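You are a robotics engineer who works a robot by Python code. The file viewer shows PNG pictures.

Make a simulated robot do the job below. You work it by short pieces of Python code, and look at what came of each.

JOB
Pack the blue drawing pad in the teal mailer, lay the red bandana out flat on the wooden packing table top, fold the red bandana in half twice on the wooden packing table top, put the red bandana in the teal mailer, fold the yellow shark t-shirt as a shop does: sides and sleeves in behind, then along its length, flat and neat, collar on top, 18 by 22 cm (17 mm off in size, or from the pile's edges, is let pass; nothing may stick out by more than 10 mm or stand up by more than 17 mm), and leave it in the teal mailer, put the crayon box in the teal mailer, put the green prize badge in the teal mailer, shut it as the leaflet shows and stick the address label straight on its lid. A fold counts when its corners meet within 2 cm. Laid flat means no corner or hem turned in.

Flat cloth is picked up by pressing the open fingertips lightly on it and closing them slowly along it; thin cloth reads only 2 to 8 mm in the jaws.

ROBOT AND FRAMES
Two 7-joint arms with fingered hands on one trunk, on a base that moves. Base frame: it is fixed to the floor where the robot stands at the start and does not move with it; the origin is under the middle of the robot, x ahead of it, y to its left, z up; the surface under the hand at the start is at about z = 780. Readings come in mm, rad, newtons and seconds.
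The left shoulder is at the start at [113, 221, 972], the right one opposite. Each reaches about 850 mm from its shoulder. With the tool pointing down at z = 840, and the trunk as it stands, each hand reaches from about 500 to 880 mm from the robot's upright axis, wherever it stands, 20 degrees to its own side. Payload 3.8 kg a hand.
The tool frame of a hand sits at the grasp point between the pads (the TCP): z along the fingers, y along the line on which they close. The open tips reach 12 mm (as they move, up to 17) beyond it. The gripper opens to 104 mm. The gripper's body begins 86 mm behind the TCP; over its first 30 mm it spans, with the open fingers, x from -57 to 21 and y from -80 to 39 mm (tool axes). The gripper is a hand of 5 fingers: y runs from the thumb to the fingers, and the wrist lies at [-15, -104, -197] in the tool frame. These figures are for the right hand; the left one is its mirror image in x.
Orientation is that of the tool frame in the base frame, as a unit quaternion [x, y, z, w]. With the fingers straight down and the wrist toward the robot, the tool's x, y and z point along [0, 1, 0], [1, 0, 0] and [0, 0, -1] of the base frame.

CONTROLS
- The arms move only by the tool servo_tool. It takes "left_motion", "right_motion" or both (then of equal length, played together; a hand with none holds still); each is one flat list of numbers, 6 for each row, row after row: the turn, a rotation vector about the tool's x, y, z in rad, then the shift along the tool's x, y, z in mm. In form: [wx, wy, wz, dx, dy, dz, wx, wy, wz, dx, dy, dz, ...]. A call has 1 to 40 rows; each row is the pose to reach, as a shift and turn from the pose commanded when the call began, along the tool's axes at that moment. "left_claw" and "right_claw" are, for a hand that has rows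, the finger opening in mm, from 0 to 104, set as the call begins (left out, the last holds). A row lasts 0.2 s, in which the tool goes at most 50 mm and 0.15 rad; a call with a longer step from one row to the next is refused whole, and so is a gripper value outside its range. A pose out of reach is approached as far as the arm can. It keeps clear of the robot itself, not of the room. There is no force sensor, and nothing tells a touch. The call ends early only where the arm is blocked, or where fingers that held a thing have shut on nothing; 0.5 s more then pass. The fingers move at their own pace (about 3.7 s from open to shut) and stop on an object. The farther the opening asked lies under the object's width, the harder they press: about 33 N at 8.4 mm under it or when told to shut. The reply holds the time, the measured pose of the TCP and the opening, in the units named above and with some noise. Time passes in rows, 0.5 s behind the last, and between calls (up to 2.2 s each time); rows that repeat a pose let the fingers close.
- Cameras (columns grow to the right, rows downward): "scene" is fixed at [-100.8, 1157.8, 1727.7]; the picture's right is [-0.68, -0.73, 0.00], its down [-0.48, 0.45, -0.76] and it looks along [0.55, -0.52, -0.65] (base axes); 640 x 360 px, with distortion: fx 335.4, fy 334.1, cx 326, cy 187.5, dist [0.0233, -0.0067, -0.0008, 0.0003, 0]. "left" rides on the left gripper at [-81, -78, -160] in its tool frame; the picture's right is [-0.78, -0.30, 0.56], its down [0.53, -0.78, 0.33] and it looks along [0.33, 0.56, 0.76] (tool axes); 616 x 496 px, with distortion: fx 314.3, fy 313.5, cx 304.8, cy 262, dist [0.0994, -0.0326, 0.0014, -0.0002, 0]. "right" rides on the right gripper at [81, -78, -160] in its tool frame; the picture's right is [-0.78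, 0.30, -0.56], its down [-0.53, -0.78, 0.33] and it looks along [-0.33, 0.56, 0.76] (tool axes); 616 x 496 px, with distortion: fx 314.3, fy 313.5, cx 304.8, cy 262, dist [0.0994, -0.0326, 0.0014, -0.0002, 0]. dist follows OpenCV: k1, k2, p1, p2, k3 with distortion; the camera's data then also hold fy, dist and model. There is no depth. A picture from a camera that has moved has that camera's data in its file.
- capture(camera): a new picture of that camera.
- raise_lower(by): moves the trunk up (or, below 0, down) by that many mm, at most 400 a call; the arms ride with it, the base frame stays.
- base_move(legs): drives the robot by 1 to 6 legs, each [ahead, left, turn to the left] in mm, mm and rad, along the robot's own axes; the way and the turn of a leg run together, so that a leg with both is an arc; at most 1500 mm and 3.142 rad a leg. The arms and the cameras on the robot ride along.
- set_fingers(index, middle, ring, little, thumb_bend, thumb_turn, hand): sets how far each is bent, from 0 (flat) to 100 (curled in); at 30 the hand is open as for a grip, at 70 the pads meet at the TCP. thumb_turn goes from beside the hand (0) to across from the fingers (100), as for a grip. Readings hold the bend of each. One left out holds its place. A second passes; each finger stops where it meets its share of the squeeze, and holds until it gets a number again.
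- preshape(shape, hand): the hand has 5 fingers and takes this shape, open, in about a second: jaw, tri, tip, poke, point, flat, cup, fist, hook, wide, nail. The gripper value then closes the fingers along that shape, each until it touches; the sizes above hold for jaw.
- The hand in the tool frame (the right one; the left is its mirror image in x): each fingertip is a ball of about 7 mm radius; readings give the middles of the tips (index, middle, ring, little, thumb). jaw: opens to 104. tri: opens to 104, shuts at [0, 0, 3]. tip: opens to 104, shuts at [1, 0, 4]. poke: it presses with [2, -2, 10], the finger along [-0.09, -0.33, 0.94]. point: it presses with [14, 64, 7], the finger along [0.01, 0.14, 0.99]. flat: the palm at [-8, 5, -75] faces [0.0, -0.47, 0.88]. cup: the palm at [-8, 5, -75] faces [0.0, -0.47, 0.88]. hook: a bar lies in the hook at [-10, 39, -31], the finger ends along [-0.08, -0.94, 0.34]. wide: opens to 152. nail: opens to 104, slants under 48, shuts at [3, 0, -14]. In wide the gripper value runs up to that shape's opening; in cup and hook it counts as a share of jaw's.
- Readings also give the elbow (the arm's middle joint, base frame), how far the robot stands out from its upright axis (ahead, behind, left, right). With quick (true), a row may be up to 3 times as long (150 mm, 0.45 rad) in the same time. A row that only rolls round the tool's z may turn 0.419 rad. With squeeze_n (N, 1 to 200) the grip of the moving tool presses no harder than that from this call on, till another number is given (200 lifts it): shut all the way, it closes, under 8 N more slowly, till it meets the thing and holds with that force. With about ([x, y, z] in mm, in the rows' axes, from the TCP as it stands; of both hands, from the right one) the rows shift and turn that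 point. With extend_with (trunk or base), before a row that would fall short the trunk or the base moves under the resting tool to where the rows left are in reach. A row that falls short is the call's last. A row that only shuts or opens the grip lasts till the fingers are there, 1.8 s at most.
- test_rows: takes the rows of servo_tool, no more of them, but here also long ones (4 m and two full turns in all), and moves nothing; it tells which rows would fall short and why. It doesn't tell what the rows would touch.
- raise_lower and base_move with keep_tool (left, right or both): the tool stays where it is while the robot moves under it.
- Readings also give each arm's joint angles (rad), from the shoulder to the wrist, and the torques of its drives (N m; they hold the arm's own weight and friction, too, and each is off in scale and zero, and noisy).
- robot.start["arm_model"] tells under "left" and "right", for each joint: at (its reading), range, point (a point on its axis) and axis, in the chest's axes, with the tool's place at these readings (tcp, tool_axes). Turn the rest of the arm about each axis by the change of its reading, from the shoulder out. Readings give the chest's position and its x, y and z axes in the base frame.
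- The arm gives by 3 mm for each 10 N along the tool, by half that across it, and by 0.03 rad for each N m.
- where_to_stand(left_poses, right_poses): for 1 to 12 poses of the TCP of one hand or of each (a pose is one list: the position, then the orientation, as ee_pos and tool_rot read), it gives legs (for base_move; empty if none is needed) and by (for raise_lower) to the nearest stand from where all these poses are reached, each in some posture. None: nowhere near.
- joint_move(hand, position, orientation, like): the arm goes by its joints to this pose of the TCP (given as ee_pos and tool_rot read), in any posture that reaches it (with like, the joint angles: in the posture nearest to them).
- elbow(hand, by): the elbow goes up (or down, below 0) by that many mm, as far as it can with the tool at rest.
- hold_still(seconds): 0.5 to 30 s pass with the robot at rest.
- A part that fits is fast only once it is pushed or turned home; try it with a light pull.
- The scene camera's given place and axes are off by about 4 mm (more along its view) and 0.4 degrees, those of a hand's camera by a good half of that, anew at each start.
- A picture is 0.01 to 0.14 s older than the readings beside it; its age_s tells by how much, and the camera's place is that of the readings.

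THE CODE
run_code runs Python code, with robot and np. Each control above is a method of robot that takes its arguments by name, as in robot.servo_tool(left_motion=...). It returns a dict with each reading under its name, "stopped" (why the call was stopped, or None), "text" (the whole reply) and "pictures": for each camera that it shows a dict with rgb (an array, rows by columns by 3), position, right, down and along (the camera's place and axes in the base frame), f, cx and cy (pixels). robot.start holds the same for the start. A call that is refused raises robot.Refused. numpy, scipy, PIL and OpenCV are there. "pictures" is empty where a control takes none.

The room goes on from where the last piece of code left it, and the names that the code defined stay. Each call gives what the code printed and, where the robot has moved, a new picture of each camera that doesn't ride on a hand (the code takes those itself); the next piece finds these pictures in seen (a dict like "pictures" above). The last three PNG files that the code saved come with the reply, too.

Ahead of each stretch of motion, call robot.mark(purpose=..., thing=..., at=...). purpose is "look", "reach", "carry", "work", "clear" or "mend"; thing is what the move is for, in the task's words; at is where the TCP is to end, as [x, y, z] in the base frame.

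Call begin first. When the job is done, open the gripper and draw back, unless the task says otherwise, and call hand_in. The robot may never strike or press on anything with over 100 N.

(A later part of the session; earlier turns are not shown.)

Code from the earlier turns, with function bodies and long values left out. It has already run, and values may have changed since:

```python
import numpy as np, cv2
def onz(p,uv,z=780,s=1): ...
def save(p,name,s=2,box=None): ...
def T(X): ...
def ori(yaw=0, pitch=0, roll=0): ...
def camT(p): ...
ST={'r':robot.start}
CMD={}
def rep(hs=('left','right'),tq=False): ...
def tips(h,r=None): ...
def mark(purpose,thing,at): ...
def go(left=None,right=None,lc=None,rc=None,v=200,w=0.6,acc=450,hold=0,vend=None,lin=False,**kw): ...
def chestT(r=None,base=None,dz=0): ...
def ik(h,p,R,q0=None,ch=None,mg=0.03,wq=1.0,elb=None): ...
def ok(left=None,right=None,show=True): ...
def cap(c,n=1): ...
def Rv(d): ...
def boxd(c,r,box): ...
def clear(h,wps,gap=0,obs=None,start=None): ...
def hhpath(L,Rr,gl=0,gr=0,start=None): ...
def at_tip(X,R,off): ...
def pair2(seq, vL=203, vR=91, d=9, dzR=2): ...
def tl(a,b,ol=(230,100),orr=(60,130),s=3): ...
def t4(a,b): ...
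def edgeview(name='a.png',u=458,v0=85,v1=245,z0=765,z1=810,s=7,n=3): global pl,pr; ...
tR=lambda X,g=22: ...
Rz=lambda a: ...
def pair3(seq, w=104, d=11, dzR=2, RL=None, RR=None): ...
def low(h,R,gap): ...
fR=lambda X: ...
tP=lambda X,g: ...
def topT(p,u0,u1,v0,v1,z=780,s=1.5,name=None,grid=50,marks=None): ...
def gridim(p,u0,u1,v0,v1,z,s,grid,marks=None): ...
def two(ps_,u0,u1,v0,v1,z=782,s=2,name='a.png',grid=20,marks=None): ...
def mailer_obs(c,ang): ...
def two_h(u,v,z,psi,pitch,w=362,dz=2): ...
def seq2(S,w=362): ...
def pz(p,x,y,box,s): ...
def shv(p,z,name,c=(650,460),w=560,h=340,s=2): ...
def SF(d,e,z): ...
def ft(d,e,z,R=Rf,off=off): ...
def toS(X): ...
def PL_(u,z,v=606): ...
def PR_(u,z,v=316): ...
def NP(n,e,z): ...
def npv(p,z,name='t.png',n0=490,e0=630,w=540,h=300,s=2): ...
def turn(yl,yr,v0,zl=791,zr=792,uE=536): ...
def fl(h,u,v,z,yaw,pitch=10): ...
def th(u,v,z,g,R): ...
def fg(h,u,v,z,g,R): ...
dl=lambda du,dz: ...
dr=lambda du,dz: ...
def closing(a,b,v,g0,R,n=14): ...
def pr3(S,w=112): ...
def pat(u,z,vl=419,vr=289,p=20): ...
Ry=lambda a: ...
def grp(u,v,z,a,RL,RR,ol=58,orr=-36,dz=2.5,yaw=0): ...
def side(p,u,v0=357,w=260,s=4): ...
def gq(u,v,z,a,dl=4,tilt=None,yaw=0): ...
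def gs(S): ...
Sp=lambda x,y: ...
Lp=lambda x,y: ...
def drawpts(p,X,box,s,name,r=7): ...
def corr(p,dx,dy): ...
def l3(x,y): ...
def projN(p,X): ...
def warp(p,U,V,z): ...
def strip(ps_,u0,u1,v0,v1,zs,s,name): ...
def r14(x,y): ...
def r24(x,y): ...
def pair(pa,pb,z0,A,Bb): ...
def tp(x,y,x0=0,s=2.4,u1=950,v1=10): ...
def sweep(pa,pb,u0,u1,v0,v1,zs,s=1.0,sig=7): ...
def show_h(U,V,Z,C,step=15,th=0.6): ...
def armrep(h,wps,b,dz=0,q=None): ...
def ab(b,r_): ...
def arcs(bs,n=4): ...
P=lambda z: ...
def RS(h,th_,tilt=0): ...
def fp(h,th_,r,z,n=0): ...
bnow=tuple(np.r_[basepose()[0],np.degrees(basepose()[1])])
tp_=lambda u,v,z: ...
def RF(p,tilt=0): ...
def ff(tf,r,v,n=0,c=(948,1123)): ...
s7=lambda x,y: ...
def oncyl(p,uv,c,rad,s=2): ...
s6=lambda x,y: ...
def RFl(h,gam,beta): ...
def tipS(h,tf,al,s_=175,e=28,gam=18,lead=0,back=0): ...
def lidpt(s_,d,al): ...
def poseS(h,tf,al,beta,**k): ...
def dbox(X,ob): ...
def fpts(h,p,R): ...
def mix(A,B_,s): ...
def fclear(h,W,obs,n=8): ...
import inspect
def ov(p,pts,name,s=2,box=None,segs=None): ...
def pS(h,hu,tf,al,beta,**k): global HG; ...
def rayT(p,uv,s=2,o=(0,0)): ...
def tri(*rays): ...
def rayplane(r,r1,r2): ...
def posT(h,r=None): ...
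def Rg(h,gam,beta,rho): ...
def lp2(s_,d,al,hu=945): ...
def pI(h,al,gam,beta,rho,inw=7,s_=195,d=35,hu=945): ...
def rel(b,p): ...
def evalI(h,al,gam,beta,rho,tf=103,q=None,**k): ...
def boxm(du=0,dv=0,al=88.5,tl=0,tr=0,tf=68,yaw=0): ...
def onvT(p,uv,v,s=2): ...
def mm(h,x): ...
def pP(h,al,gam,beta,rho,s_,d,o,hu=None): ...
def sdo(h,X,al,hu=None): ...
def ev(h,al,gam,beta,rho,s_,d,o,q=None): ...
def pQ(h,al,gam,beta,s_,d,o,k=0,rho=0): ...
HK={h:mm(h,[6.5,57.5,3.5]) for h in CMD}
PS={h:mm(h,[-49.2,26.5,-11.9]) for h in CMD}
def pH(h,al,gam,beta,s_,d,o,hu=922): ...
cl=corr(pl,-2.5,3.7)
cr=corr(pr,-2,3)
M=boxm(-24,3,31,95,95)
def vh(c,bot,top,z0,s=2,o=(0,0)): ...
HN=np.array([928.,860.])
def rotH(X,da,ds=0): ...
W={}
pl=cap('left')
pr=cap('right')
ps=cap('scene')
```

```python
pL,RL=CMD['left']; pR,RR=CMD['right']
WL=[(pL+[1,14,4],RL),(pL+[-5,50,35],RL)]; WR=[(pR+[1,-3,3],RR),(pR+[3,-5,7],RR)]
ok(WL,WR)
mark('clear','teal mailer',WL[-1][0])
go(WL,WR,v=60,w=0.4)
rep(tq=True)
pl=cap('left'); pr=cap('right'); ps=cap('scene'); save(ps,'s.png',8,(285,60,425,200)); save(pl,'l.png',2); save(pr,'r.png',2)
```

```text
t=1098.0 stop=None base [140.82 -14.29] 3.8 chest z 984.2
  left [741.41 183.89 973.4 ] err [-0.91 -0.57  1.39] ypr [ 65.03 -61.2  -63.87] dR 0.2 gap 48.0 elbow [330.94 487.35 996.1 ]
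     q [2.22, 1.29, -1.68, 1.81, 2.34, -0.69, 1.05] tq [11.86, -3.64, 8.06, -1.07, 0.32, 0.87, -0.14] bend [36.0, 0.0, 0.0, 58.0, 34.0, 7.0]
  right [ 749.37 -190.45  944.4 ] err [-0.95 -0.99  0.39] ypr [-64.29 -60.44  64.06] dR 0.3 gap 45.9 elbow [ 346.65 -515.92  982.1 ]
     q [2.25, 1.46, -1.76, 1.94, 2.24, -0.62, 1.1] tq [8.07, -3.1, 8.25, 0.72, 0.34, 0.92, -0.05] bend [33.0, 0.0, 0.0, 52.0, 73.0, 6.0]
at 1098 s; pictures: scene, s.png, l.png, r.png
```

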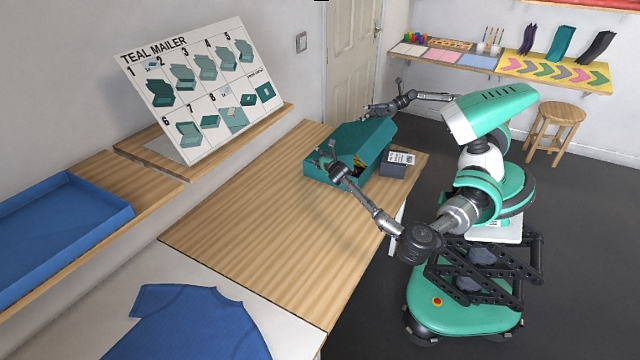

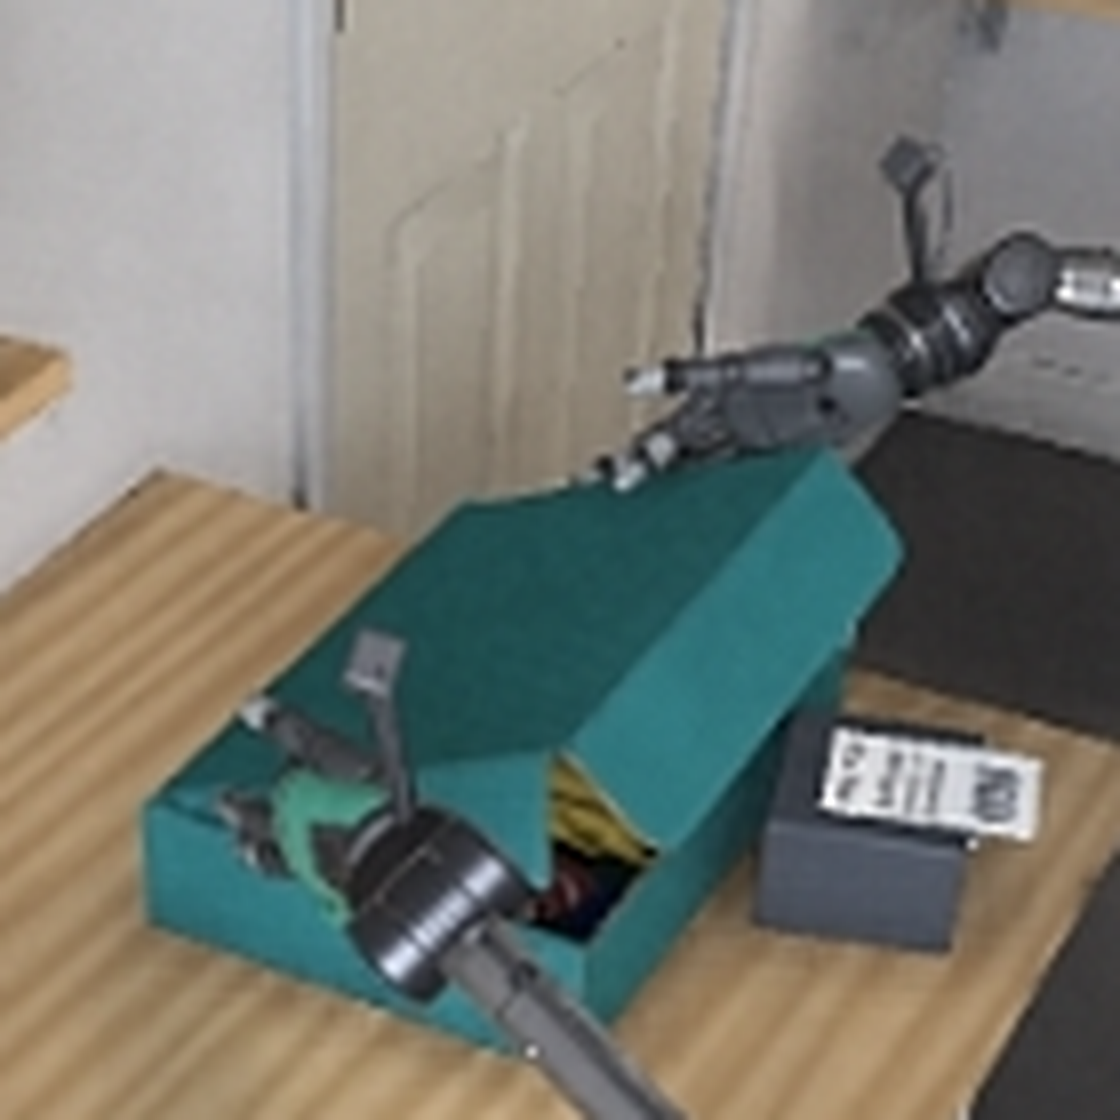

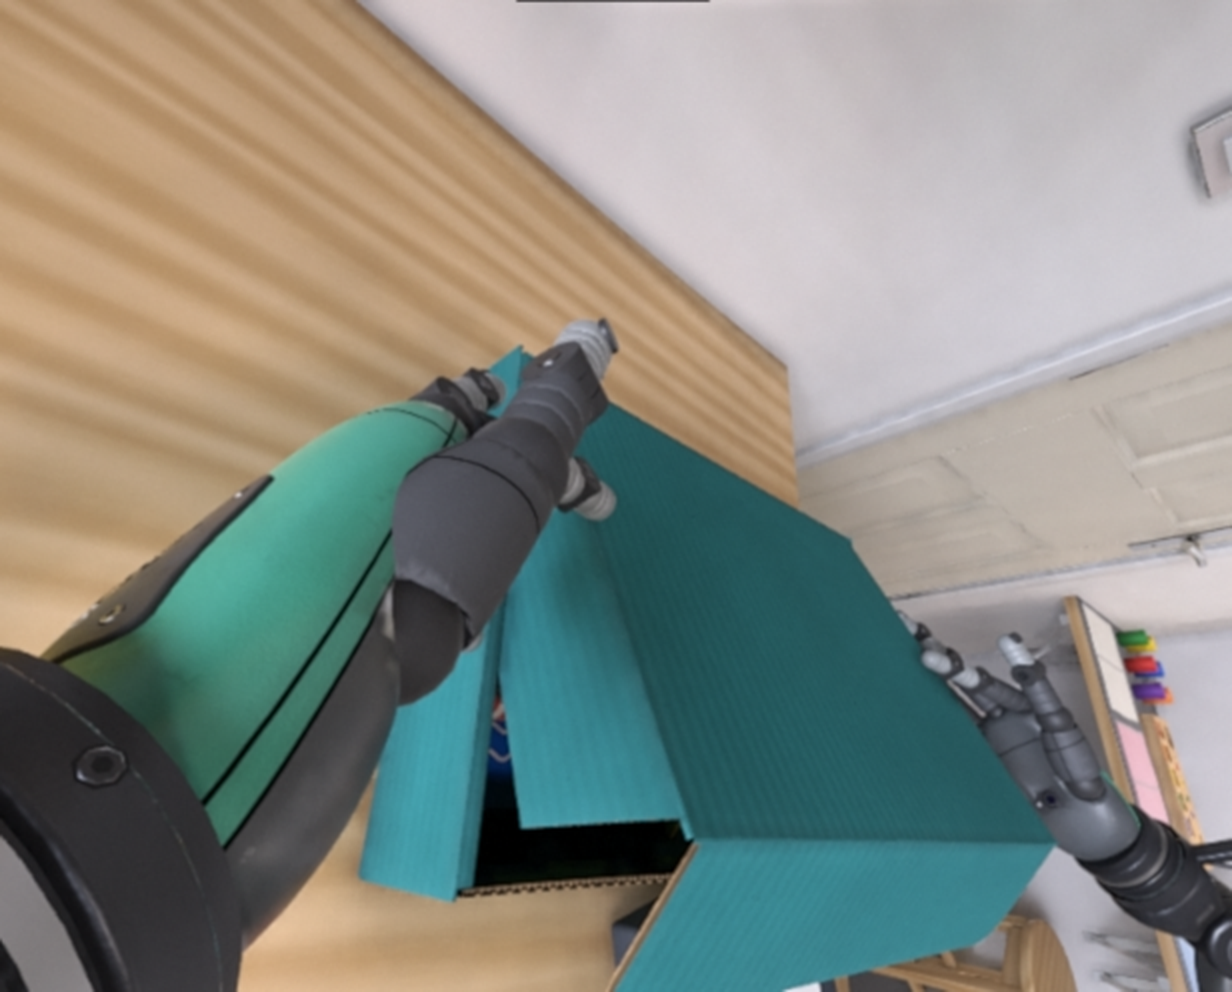

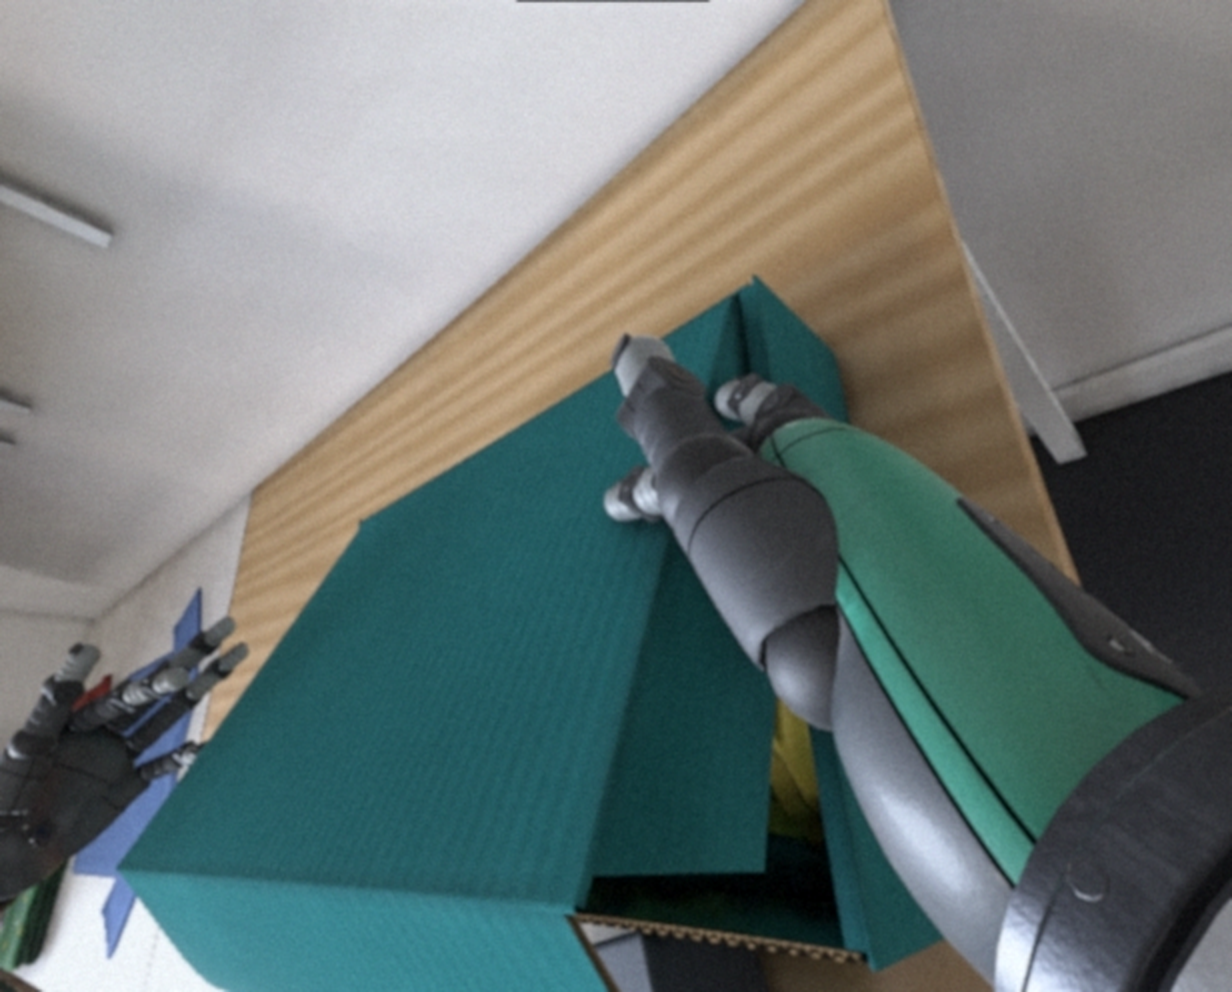

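```python
cl=corr(pl,-2.5,3.7); cr=corr(pr,-2,3)
print('R corner',tri(rayT(cl,(1053,844)),rayT(cr,(580,913))),'L corner',tri(rayT(cl,(690,838)),rayT(cr,(120,870))))
print(vh(cr,(836,358),(755,276),782), vh(cl,(362,877),(454,900),779))
print('front wall',T(onz(cl,(462,892),859,2)),T(onz(cl,(665,878),859,2)),T(onz(cr,(590,918),859,2)),T(onz(cr,(860,957),859,2)))
# front flap tip edge: plane through the left camera and the edge, cut at v
def edge_uz(c,a,b,Cr,L=75):
    r1,r2=rayT(c,a),rayT(c,b); n=np.cross(r1[1],r2[1]); n/=np.linalg.norm(n); best=[]
    for ang in np.arange(20,110,0.5):
        X=np.array([Cr[0]-L*np.cos(np.radians(ang)),-100,Cr[1]-L*np.sin(np.radians(ang))]); best.append((abs((X-r1[0])@n),ang))
    return sorted(best)[:3]
print(edge_uz(cl,(790,988),(960,950),(691,975)))
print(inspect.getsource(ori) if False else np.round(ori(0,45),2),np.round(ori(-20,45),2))
```

```text
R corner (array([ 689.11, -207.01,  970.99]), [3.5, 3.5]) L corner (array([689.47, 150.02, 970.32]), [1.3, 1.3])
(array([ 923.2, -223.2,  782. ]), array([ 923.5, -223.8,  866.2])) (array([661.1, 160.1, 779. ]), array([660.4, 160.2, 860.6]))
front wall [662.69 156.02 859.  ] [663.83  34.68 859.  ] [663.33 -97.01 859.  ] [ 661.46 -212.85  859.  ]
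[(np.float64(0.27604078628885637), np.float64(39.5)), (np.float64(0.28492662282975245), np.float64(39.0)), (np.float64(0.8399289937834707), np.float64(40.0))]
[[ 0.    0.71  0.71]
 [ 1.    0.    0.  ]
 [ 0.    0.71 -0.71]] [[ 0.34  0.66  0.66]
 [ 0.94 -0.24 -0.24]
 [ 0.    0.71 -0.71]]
at 1098 s; pictures: none, as the robot has not moved
```

```python
LL=263
def lp3(s_,n,al):
    a=np.radians(al); return np.array([HN[0]-s_*np.cos(a)+n*np.sin(a),HN[1]+s_*np.sin(a)+n*np.cos(a)])
IL=np.array([-6,31,8.]); TL=np.array([0,-32,7.])
YW=-18; VP=12
def pG(al,p,a=30,n=8.5,du=0):
    q=lp3(LL-a,n,al); R=ori(YW,p); return (np.array([q[0]+du,VP-8,q[1]])-R@IL,R)
def flap(al,P):
    t=P[0]+P[1]@TL; C=lp3(LL,0,al); d=np.array([t[0],t[2]])-C; r=np.linalg.norm(d)
    ang=np.degrees(np.arctan2(-d[1],-d[0]))+np.degrees(np.arcsin(8.5/r)); tip=C+75*np.array([-np.cos(np.radians(ang)),-np.sin(np.radians(ang))])
    return f'thumb {np.round(t)} r {r:.0f} dir {ang:.0f} phi {ang+al:.0f} tip {np.round(tip)}'
GS=[(24,10),(23.5,22),(22.5,34),(21,44),(19,49),(16,48),(13,46),(11,38),(8,28),(4,21),(0,18)]
for al,p in GS: P=pG(al,p); print(al,p,np.round(P[0]),flap(al,P))
pL,RL=CMD['left']; H=pG(24.9,10,n=32)
WA=[(np.array([738,180,1025.]),mix(RL,H[1],0.35)),(np.array([705,95,1035.]),mix(RL,H[1],0.85)),H,pG(24,10)]
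ok(WA+[pG(a,p) for a,p in GS[1:]],None)
def lidclear(h,W,pts,al=25):
    prev=CMD[h]; out=[]
    for p,R in W:
        m=1e9
        for s in np.linspace(0,1,10):
            pp=prev[0]*(1-s)+p*s; RR=mix(prev[1],R,s)
            for x,r_ in pts:
                X=pp+RR@mm(h,x); a=np.radians(al); du,dz=X[0]-HN[0],X[2]-HN[1]
                s_=-du*np.cos(a)+dz*np.sin(a); n=du*np.sin(a)+dz*np.cos(a)
                e=np.array([max(0,-s_,s_-LL),max(0,X[1]-163,-222-X[1]),max(0,n)]); m=min(m,np.linalg.norm(e)-r_)
        out.append(round(m)); prev=(p,R)
    return out
JP=[([6,59,3],7),([-11,59,4],7),([-28,60,0],7),([-43,57,-19],7),([0,-60,2],8),([6,31,8],7),([-28,31,4],7),([0,-32,7],8),([-45,30,-70],12),([81,-78,-160],30),([-15,-104,-197],50),([-15,-30,-125],45)]
print(lidclear('left',WA,JP))
```

```text
24 10 [690.  20. 965.] thumb [661.  29. 953.] r 30 dir 45 phi 69 tip [635. 914.]
23.5 22 [689.  20. 957.] thumb [664.  28. 938.] r 35 dir 63 phi 87 tip [653. 898.]
22.5 34 [689.  19. 946.] thumb [668.  26. 923.] r 42 dir 77 phi 100 tip [668. 888.]
21 44 [689.  18. 936.] thumb [672.  24. 908.] r 47 dir 87 phi 108 tip [679. 879.]
19 49 [687.  18. 926.] thumb [672.  23. 897.] r 49 dir 92 phi 111 tip [682. 871.]
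16 48 [683.  18. 915.] thumb [667.  23. 886.] r 47 dir 91 phi 107 tip [676. 858.]
13 46 [679.  18. 904.] thumb [662.  23. 876.] r 44 dir 89 phi 102 tip [670. 844.]
11 38 [675.  19. 900.] thumb [655.  25. 875.] r 38 dir 80 phi 91 tip [657. 836.]
8 28 [671.  19. 893.] thumb [647.  27. 872.] r 32 dir 65 phi 73 tip [636. 828.]
4 21 [668.  20. 881.] thumb [642.  28. 863.] r 28 dir 50 phi 54 tip [617. 821.]
0 18 [666.  20. 867.] thumb [640.  28. 850.] r 27 dir 40 phi 40 tip [607. 812.]
[15, 44, 10, -3]
at 1098 s; pictures: scene
```

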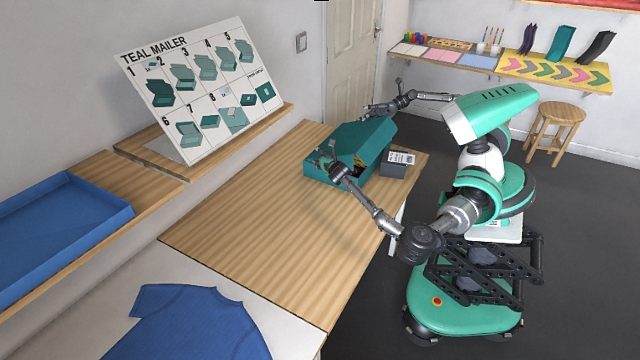

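```python
VP=6
H=pG(24.9,10,n=30)
WA=[(np.array([738,180,1025.]),mix(RL,H[1],0.35)),(np.array([705,92,1033.]),mix(RL,H[1],0.85)),H]
mark('reach','teal mailer',pG(24,10)[0])
ST['r']=robot.preshape(shape='jaw',hand='left')
go(WA,None,lc=48,v=150,w=0.7)
go([pG(24,10)],None,v=40)
rep(tq=True)
p,R=posT('left'); print(np.round((tips('left')-p)@R,1)); print(tips('left'))
pl=cap('left'); pr=cap('right'); ps=cap('scene'); save(ps,'s.png',8,(285,60,425,200)); save(pl,'l.png',2); save(pr,'r.png',2)
```

```text
t=1103.4 stop=None base [140.73 -14.26] 3.8 chest z 984.7
  left [688.25  13.38 967.1 ] err [-1.85 -0.19  2.07] ypr [-18.27   9.82  -0.03] dR 0.3 gap 47.9 elbow [ 435.09  373.29 1118.  ]
     q [2.59, 0.64, -1.71, 1.98, 1.44, -1.14, 1.07] tq [11.4, -1.47, 6.05, -3.92, -0.68, 0.31, 0.01] bend [51.0, 52.0, 51.0, 51.0, 52.0, 100.0]
  right [ 749.13 -191.21  943.8 ] err [-1.19 -1.75 -0.21] ypr [-64.5  -60.53  63.96] dR 0.2 gap 45.9 elbow [ 346.68 -515.82  983.1 ]
     q [2.25, 1.46, -1.76, 1.93, 2.24, -0.62, 1.1] tq [8.24, -3.91, 8.73, 0.61, 0.49, 1.06, -0.02] bend [34.0, 0.0, 0.0, 51.0, 73.0, 6.0]
[[ -5.5  30.6   3.6]
 [ 11.   30.9   4.3]
 [ 28.3  32.1   0.3]
 [ 43.   34.1 -12.6]
 [ -0.  -31.6   3. ]]
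[[715.74  -1.48 968.77]
 [721.31  14.05 968.13]
 [727.21  30.33 972.26]
 [731.6   44.36 985.31]
 [659.17  22.98 958.76]]
at 1103 s; pictures: scene, s.png, l.png, r.png
```

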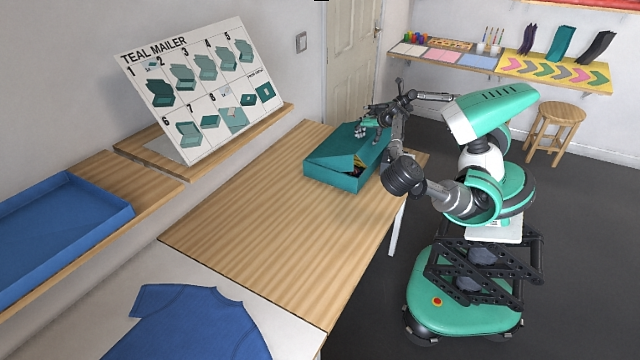

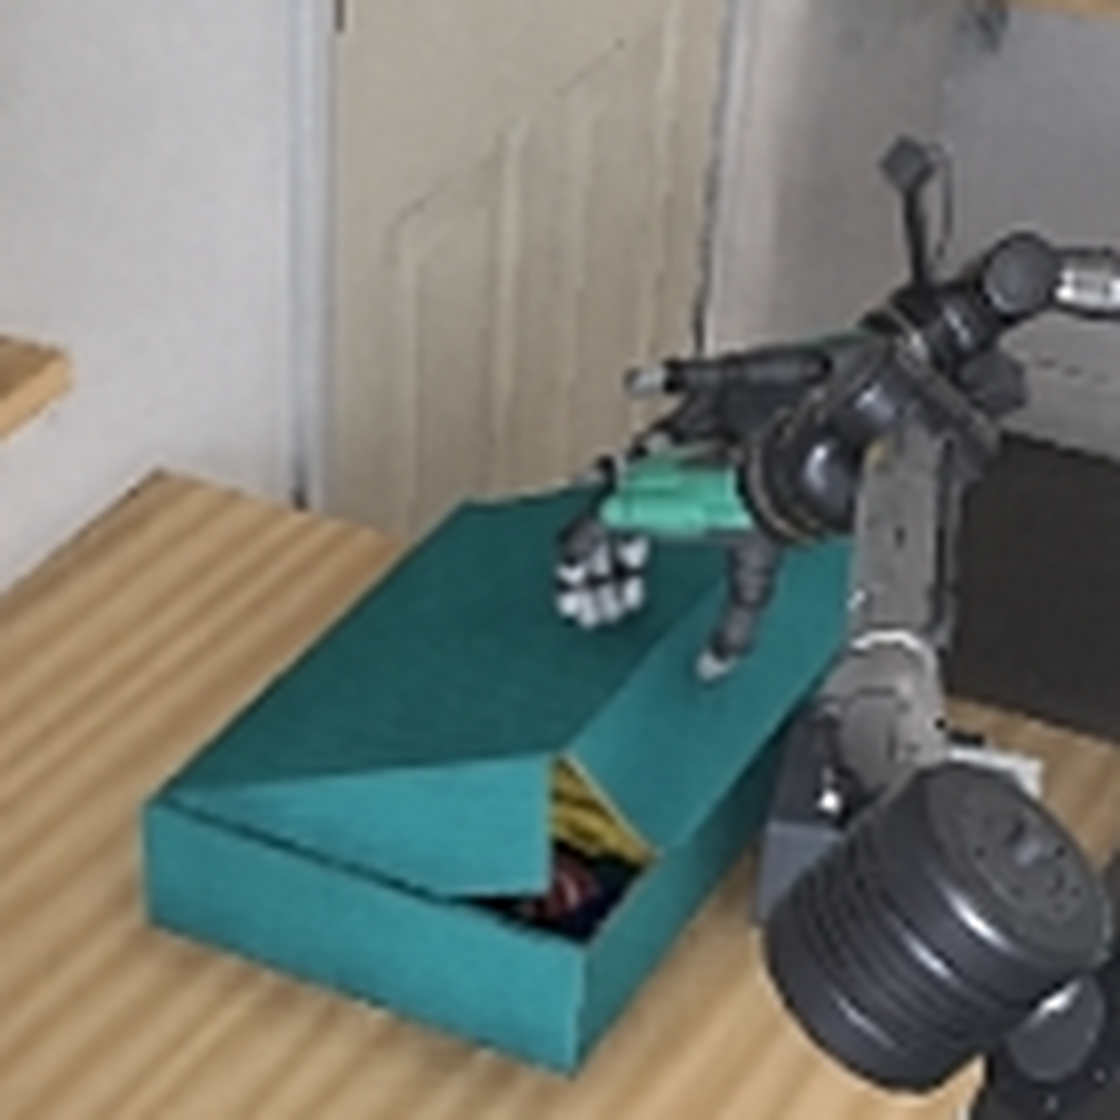

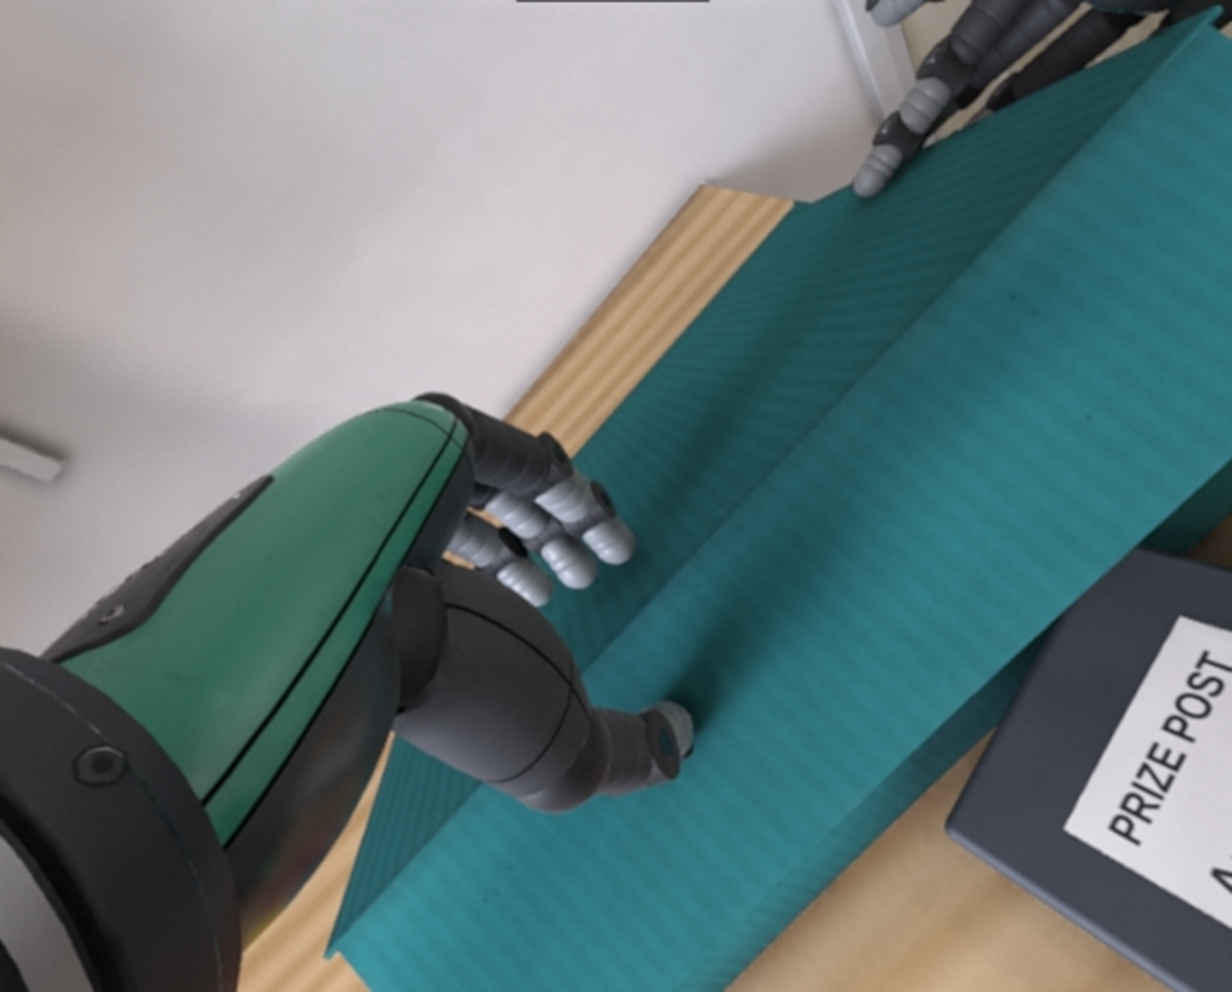

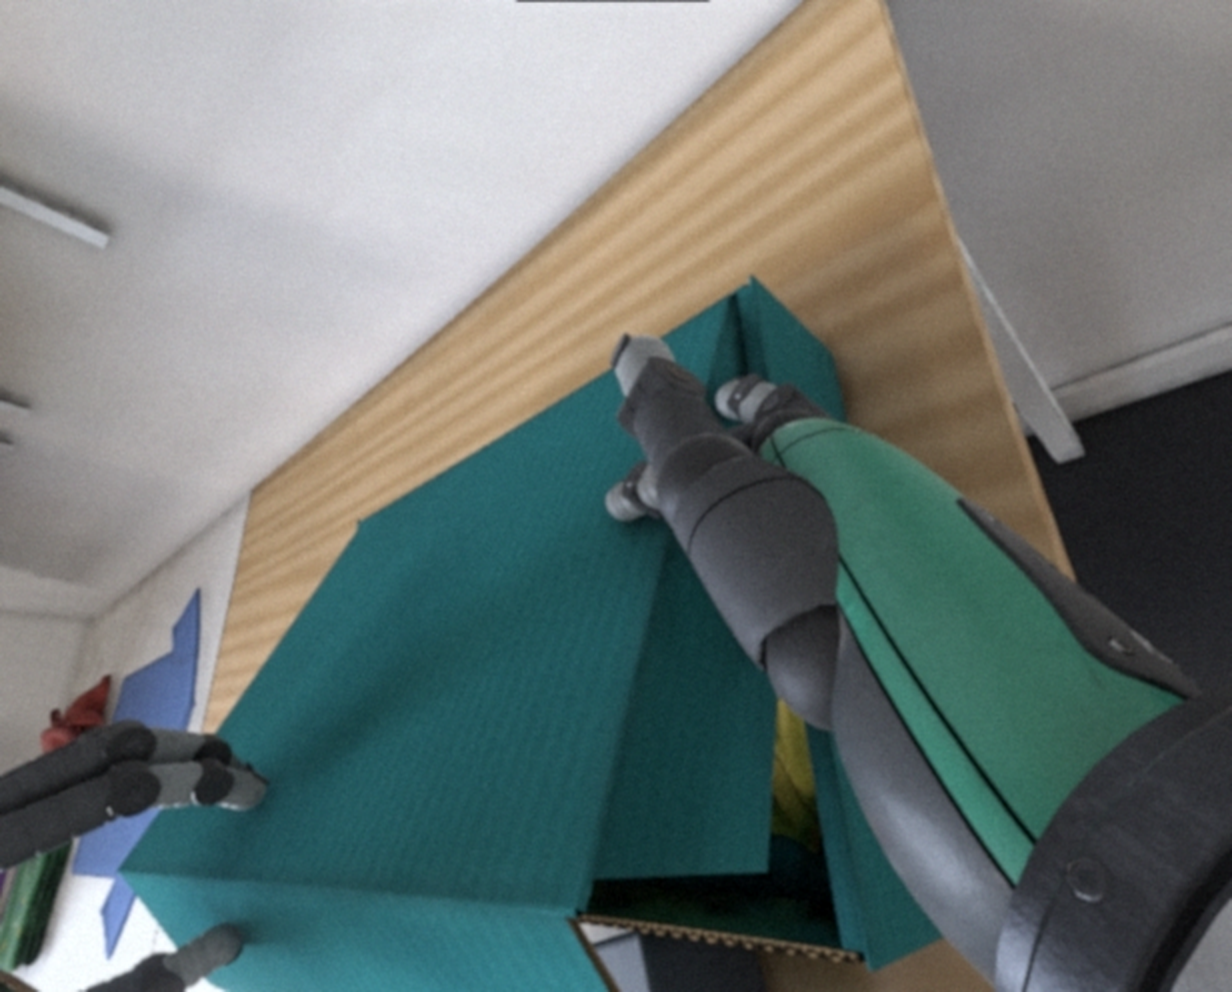

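```python
IL=np.array([-5.5,30.6,3.6]); TL=np.array([0,-31.6,3.])
def body(h,P,pts): return [(P[0]+P[1]@mm(h,x),r_) for x,r_ in pts]
JL=[([6,31,4],7),([-28,32,0],7),([-43,34,-13],7),([6,42,-30],9),([-28,42,-30],9),([8,28,-70],13),([-45,25,-70],13),([0,-32,3],8),([10,-50,-50],14),([81,-78,-160],25),([45,-85,-170],15),([-15,-104,-197],48),([-15,-30,-125],42)]
def FR(b):
    y=np.interp(b,[20,26,31,40],[74,66,57.5,46]); z=np.interp(b,[20,26,31,40],[-5,0.3,3.5,4.5]); return np.array([6.5,y,z])
def JR(b): return [(FR(b),7),([-28,FR(b)[1],FR(b)[2]-4],7),([8,28,-70],13),([-45,25,-70],13),([41,56,-47],8),([38,20,-66],13),([81,-78,-160],25),([45,-85,-170],15),([-15,-104,-197],48),([-15,-30,-125],42)]
def pB(yaw,p,b,u=940,v=16,z=845):
    R=ori(yaw,p); return (np.array([u,v,z])-R@FR(b),R)
q0=np.array(ST['r']['right_joint angles'])
for yaw in (10,25,40):
  for p,b in ((5,36),(-5,31),(-15,26)):
    P=pB(yaw,p,b); q,e,E=ik('right',P[0],P[1],np.array([2.6,0.7,-1.7,1.2,1.5,-1.1,0.6]),chestT(base=bnow),mg=0.04)
    BR=body('right',P,JR(b)); Wr=BR[-2][0]; BR+=[(Wr+(E-Wr)*t,35) for t in (0.2,0.4,0.6,0.8)]
    m=min((round(np.linalg.norm(a-c)-r1-r2),i,j) for G in (pG(24,10),pG(22.5,34),pG(19,49)) for i,(a,r1) in enumerate(body('left',G,JL)) for j,(c,r2) in enumerate(BR))
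    a=np.radians(24); lid=min(round((X[0]-HN[0])*np.sin(a)+(X[2]-HN[1])*np.cos(a)-r_) for X,r_ in BR[2:] if 680<X[0]<935 and X[1]>-230)
    print(yaw,p,b,'ik',round(e),np.round(q,2),'hands',m,'lid',lid,'wrist',np.round(Wr),'E',np.round(E))
print(robot.start['arm_model']['right']['range'])
```

```text
10 5 36 ik 0 [ 2.25  0.31 -1.86  1.2   1.34 -0.99  0.92] hands (12, 3, 8) lid 22 wrist [ 774.  -35. 1032.] E [ 549. -276. 1047.]
10 -5 31 ik 0 [ 2.23  0.2  -1.8   0.97  1.55 -1.14  0.7 ] hands (43, 5, 10) lid 30 wrist [ 803.  -30. 1059.] E [ 553. -245. 1044.]
10 -15 26 ik 0 [ 2.18  0.03 -1.72  0.6   1.65 -1.34  0.47] hands (50, 5, 11) lid 34 wrist [ 832.  -25. 1080.] E [ 553. -194. 1035.]
25 5 36 ik 0 [ 2.19  0.38 -1.79  1.17  1.5  -0.88  0.51] hands (11, 4, 6) lid 20 wrist [ 793.  -76. 1032.] E [ 549. -297. 1033.]
25 -5 31 ik 0 [ 2.18  0.25 -1.73  0.93  1.64 -1.1   0.32] hands (35, 4, 6) lid 24 wrist [ 819.  -64. 1059.] E [ 555. -260. 1033.]
25 -15 26 ik 0 [ 2.15  0.04 -1.65  0.52  1.7  -1.33  0.12] hands (62, 4, 6) lid 22 wrist [ 847.  -51. 1080.] E [ 555. -196. 1028.]
40 5 36 ik 0 [ 2.1   0.39 -1.65  1.03  1.7  -0.89  0.  ] hands (27, 3, 6) lid 20 wrist [ 822. -111. 1032.] E [ 552. -300. 1010.]
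40 -5 31 ik 0 [ 2.11  0.23 -1.61  0.76  1.75 -1.13 -0.11] hands (43, 4, 6) lid 21 wrist [ 844.  -93. 1059.] E [ 558. -252. 1018.]
40 -15 26 ik 4 [ 2.13 -0.09 -1.58  0.2   1.76 -1.37 -0.35] hands (60, 4, 6) lid 19 wrist [ 867.  -73. 1080.] E [ 549. -159. 1021.]
[[-1.15192, 2.96706], [-0.40143, 2.56563], [-2.56563, 2.56563], [0.03491, 2.51327], [-2.86234, 2.86234], [-2.00713, 2.00713], [-3.00197, 3.00197]]
at 1103 s; pictures: none, as the robot has not moved
```

```python
pR,RR=CMD['right']
W1=[(pR+[2,-10,14],RR),(np.array([765,-225,1005.]),RR)]
PB=pB(15,-5,31,u=940,v=14,z=845)
W2=[(np.array([805,-185,1025.]),mix(RR,PB[1],0.45)),(np.array([868,-70,965.]),mix(RR,PB[1],0.92)),pB(15,-5,31,u=950,v=14,z=885)]
W3=[pB(15,-5,31,u=946,v=14,z=850),PB]
print(lidclear('right',W1[1:]+W2+W3,JR(31),24))
prev=CMD['right']; q=np.array(ST['r']['right_joint angles'])
for p,R in W1+W2+W3:
    m=1e9
    for s in np.linspace(0,1,6):
        P=(prev[0]*(1-s)+p*s,mix(prev[1],R,s)); q,e,E=ik('right',P[0],P[1],q,chestT(base=bnow),mg=0.04)
        BR=body('right',P,JR(31)); Wr=BR[-2][0]; BR+=[(Wr+(E-Wr)*t,35) for t in (0.2,0.4,0.6,0.8)]
        m=min(m,min(np.linalg.norm(a-c)-r1-r2 for a,r1 in body('left',pG(24,10),JL) for c,r2 in BR))
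    print(round(m),round(e),np.round(E)); prev=(p,R)
ok(None,W1+W2+W3)
```

```text
[-7, 36, 79, 26, 12, 10]
196 0 [ 347. -516.  984.]
204 0 [ 356. -512.  993.]
207 0 [ 447. -450. 1058.]
102 0 [ 525. -304. 1095.]
63 0 [ 548. -231. 1064.]
51 0 [ 550. -243. 1055.]
44 0 [ 549. -250. 1056.]
at 1103 s; pictures: scene
```

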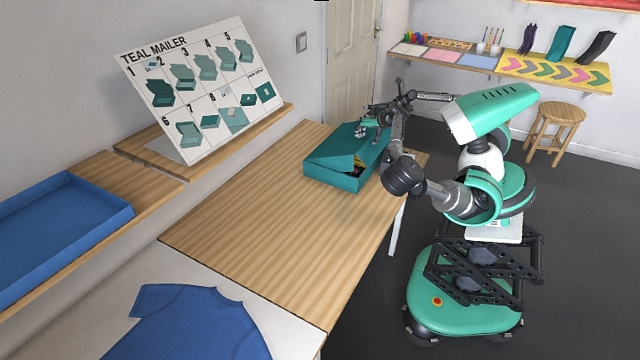

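```python
mark('reach','teal mailer',PB[0])
go([pG(24,10),pG(24,10)],W1,v=90)
ST['r']=robot.set_fingers(index=31,middle=31,ring=31,little=18,hand='right')
go(None,W2,v=160,w=0.7)
rep(tq=True)
print(tips('right'))
pl=cap('left'); pr=cap('right'); ps=cap('scene'); save(ps,'s.png',8,(285,60,425,200)); save(pl,'l.png',2); save(pr,'r.png',2)
```

```text
t=1109.6 stop=None base [140.82 -14.29] 3.8 chest z 984.3
  left [689.46  12.89 962.4 ] err [-1.59  0.16  1.63] ypr [-18.27   9.74   0.05] dR 0.4 gap 48.0 elbow [ 435.7   372.25 1117.  ]
     q [2.59, 0.64, -1.72, 1.98, 1.44, -1.13, 1.08] tq [11.59, -0.56, 6.09, -3.67, -0.93, 0.54, 0.0] bend [51.0, 52.0, 51.0, 51.0, 52.0, 100.0]
  right [895.91  -7.23 894.3 ] err [-0.73 -0.2   0.8 ] ypr [15.1  -4.99  0.28] dR 0.3 gap 45.1 elbow [ 548.02 -232.63 1063.9 ]
     q [2.31, 0.16, -1.87, 0.82, 1.75, -1.14, 0.48] tq [17.75, 1.24, 5.29, -1.88, -0.35, 0.91, 0.18] bend [32.0, 31.0, 31.0, 20.0, 34.0, 21.0]
[[948.88  13.53 886.69]
 [954.34  -2.49 884.2 ]
 [959.56 -19.54 888.57]
 [971.47 -39.13 911.2 ]
 [943.35  46.68 937.26]]
at 1110 s; pictures: scene, s.png, l.png, r.png
```

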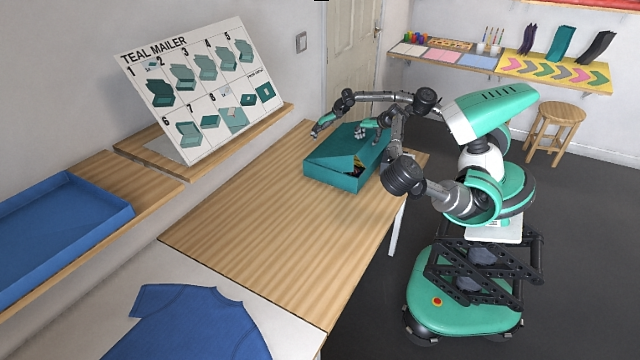

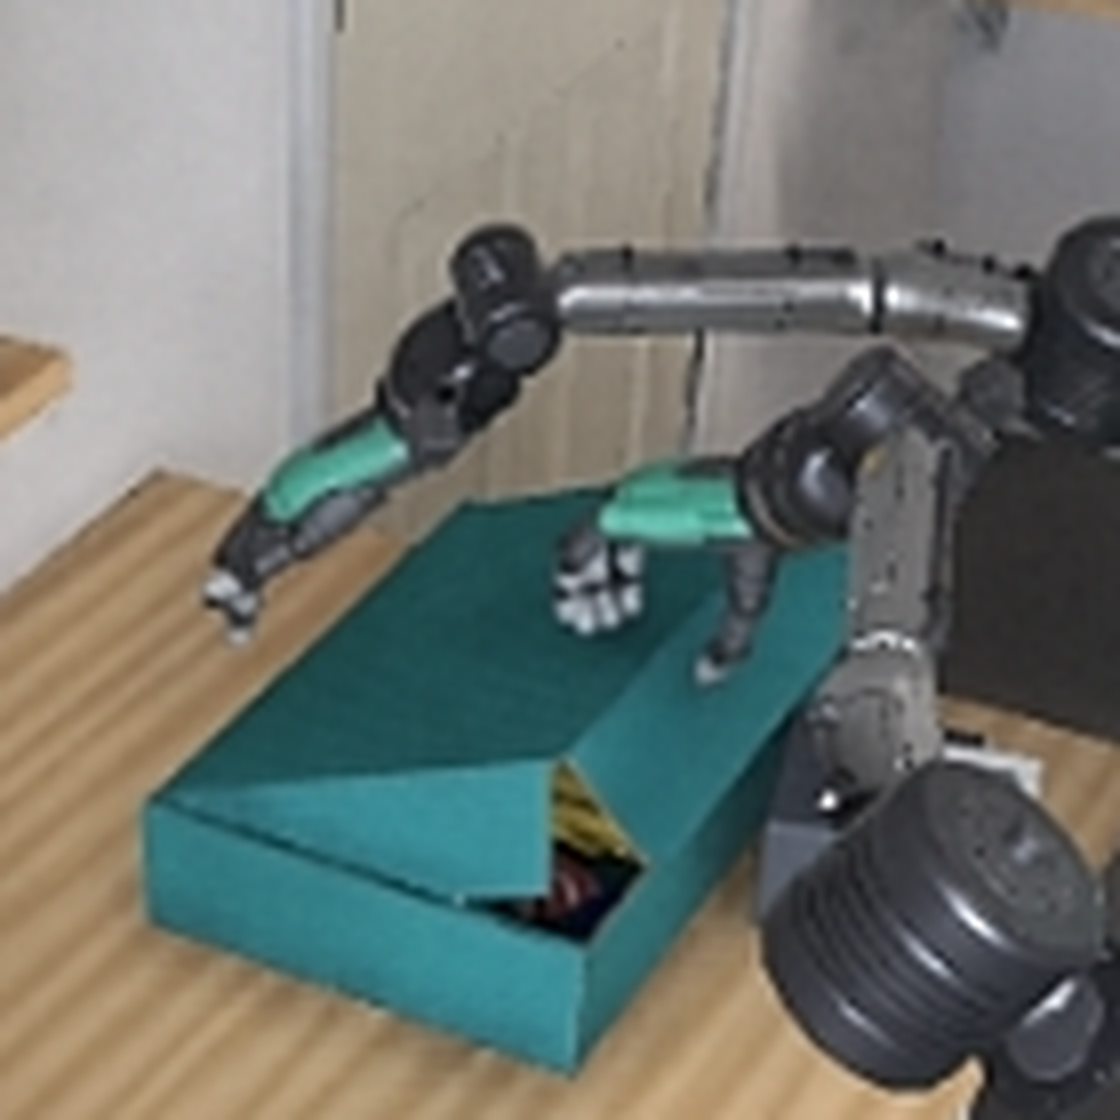

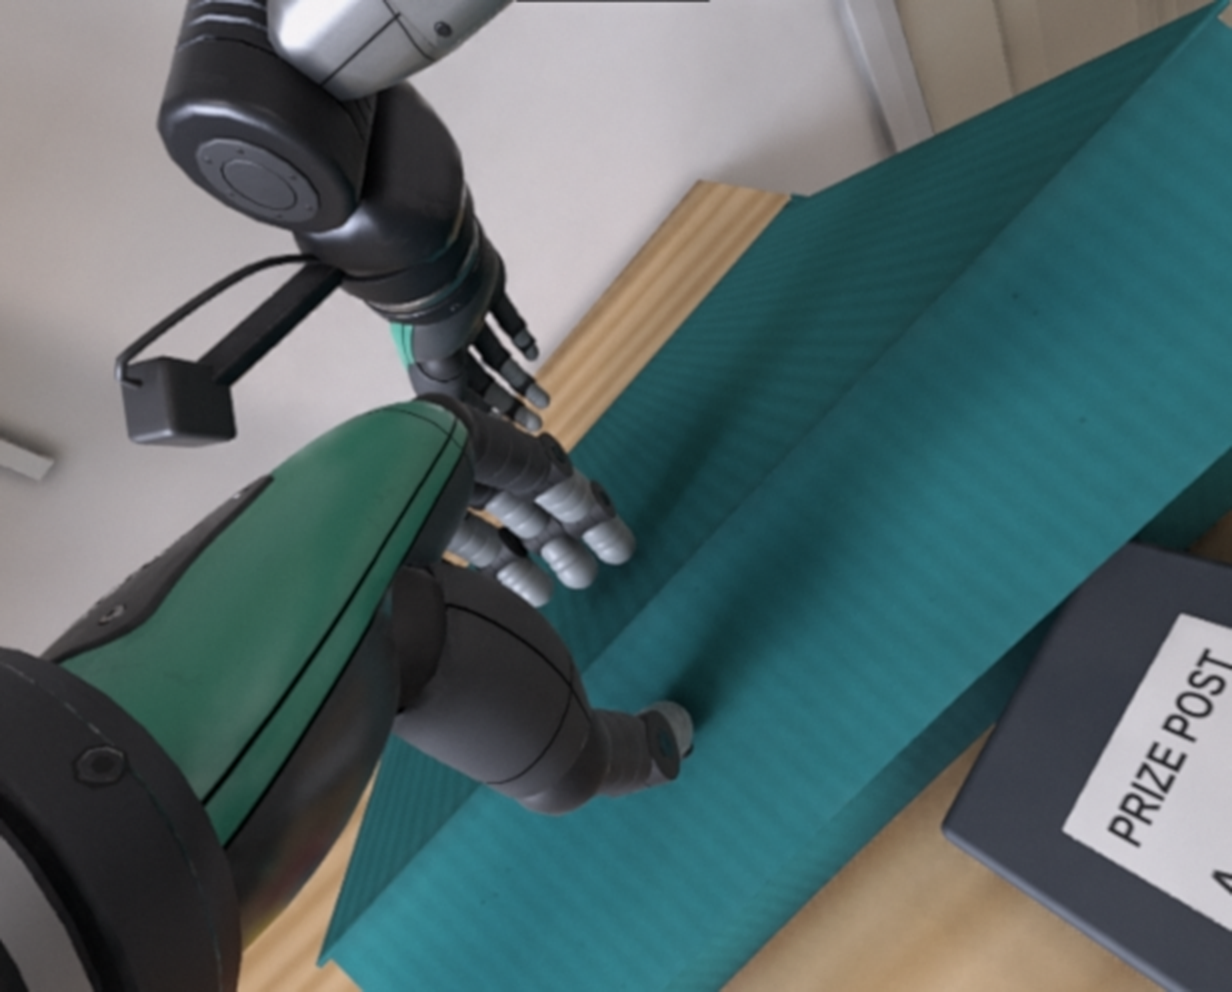

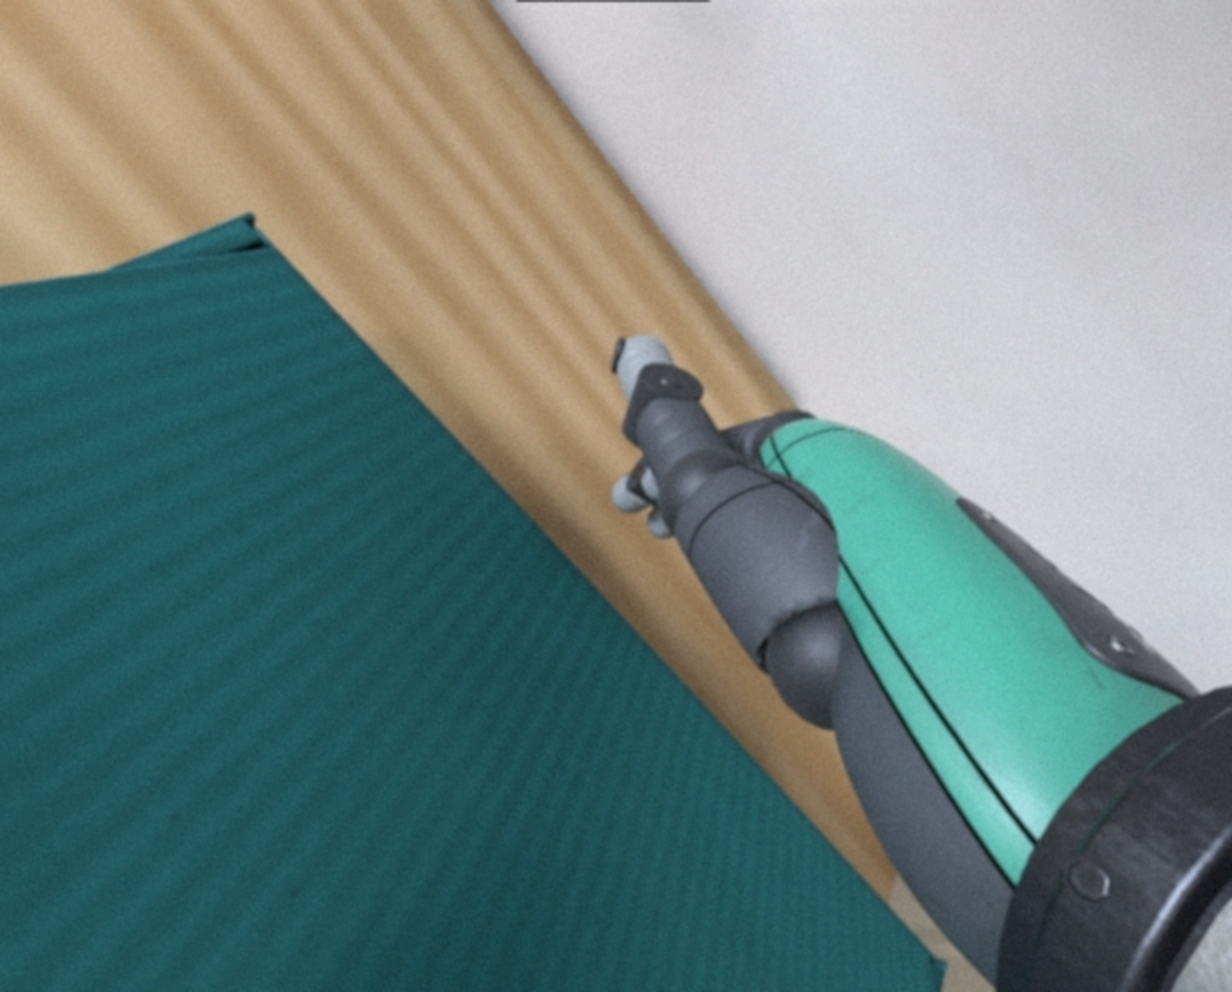

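```python
cr=corr(pr,-2,3)
E_=[T(onz(cr,x,861,2)) for x in ((265,238),(600,595),(930,958))]; print(E_)
ue=float(np.mean([e[0] for e in E_]))
W3=[pB(15,-5,31,u=ue+16,v=14,z=855),pB(15,-5,31,u=ue+10,v=14,z=845)]
GS=[(23.5,22),(22.5,34),(21.3,44),(19.5,49)]
for al,p in GS: P=pG(al,p); print(al,p,np.round(P[0]),flap(al,P))
assert 924<ue<938
mark('reach','teal mailer',W3[-1][0])
go(None,W3,v=60)
WL=[pG(a,p) for a,p in GS]
mark('work','teal mailer',WL[-1][0])
go(WL,None,v=40,w=0.35)
rep(tq=True)
print(tips('left'),tips('right'))
pl=cap('left'); pr=cap('right'); ps=cap('scene'); save(ps,'s.png',8,(285,60,425,200)); save(pl,'l.png',2); save(pr,'r.png',2)
```

```text
[array([928.03, 149.18, 861.  ]), array([926.23,  -9.1 , 861.  ]), array([ 922.58, -217.06,  861.  ])]
23.5 22 [691.  12. 953.] thumb [664.  21. 938.] r 35 dir 64 phi 88 tip [654. 897.]
22.5 34 [692.  12. 943.] thumb [668.  19. 923.] r 41 dir 78 phi 101 tip [670. 887.]
21.3 44 [692.  11. 934.] thumb [673.  17. 910.] r 47 dir 88 phi 109 tip [680. 881.]
19.5 49 [691.  10. 925.] thumb [674.  16. 899.] r 49 dir 92 phi 112 tip [683. 873.]
t=1113.8 stop=None base [140.82 -14.29] 3.8 chest z 985.5
  left [686.45  10.39 927.8 ] err [-4.77  0.11  2.74] ypr [-18.14  48.6    0.02] dR 0.4 gap 46.9 elbow [ 438.41  410.33 1053.  ]
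     q [2.36, 0.79, -1.91, 2.44, 0.15, -1.19, 1.8] tq [10.6, -0.79, 5.38, -3.57, -1.26, -0.42, 0.02] bend [51.0, 52.0, 51.0, 51.0, 52.0, 100.0]
  right [884.01  -8.68 855.1 ] err [ 1.75 -1.65  1.6 ] ypr [14.59 -4.89  0.32] dR 0.5 gap 46.3 elbow [ 547.57 -254.42 1061.1 ]
     q [2.3, 0.23, -1.93, 1.0, 1.71, -1.05, 0.6] tq [16.72, -0.8, 6.67, -0.01, 0.66, -0.09, -0.03] bend [34.0, 31.0, 31.0, 20.0, 34.0, 21.0]
[[706.54  -1.99 948.37]
 [712.36  13.47 948.14]
 [715.65  30.6  951.69]
 [712.28  47.16 961.73]
 [669.79  14.49 904.76]] [[933.73  10.61 846.79]
 [942.49  -4.46 845.09]
 [947.55 -21.56 849.46]
 [959.25 -41.27 872.08]
 [931.86  44.76 898.18]]
at 1114 s; pictures: scene, s.png, l.png, r.png
```

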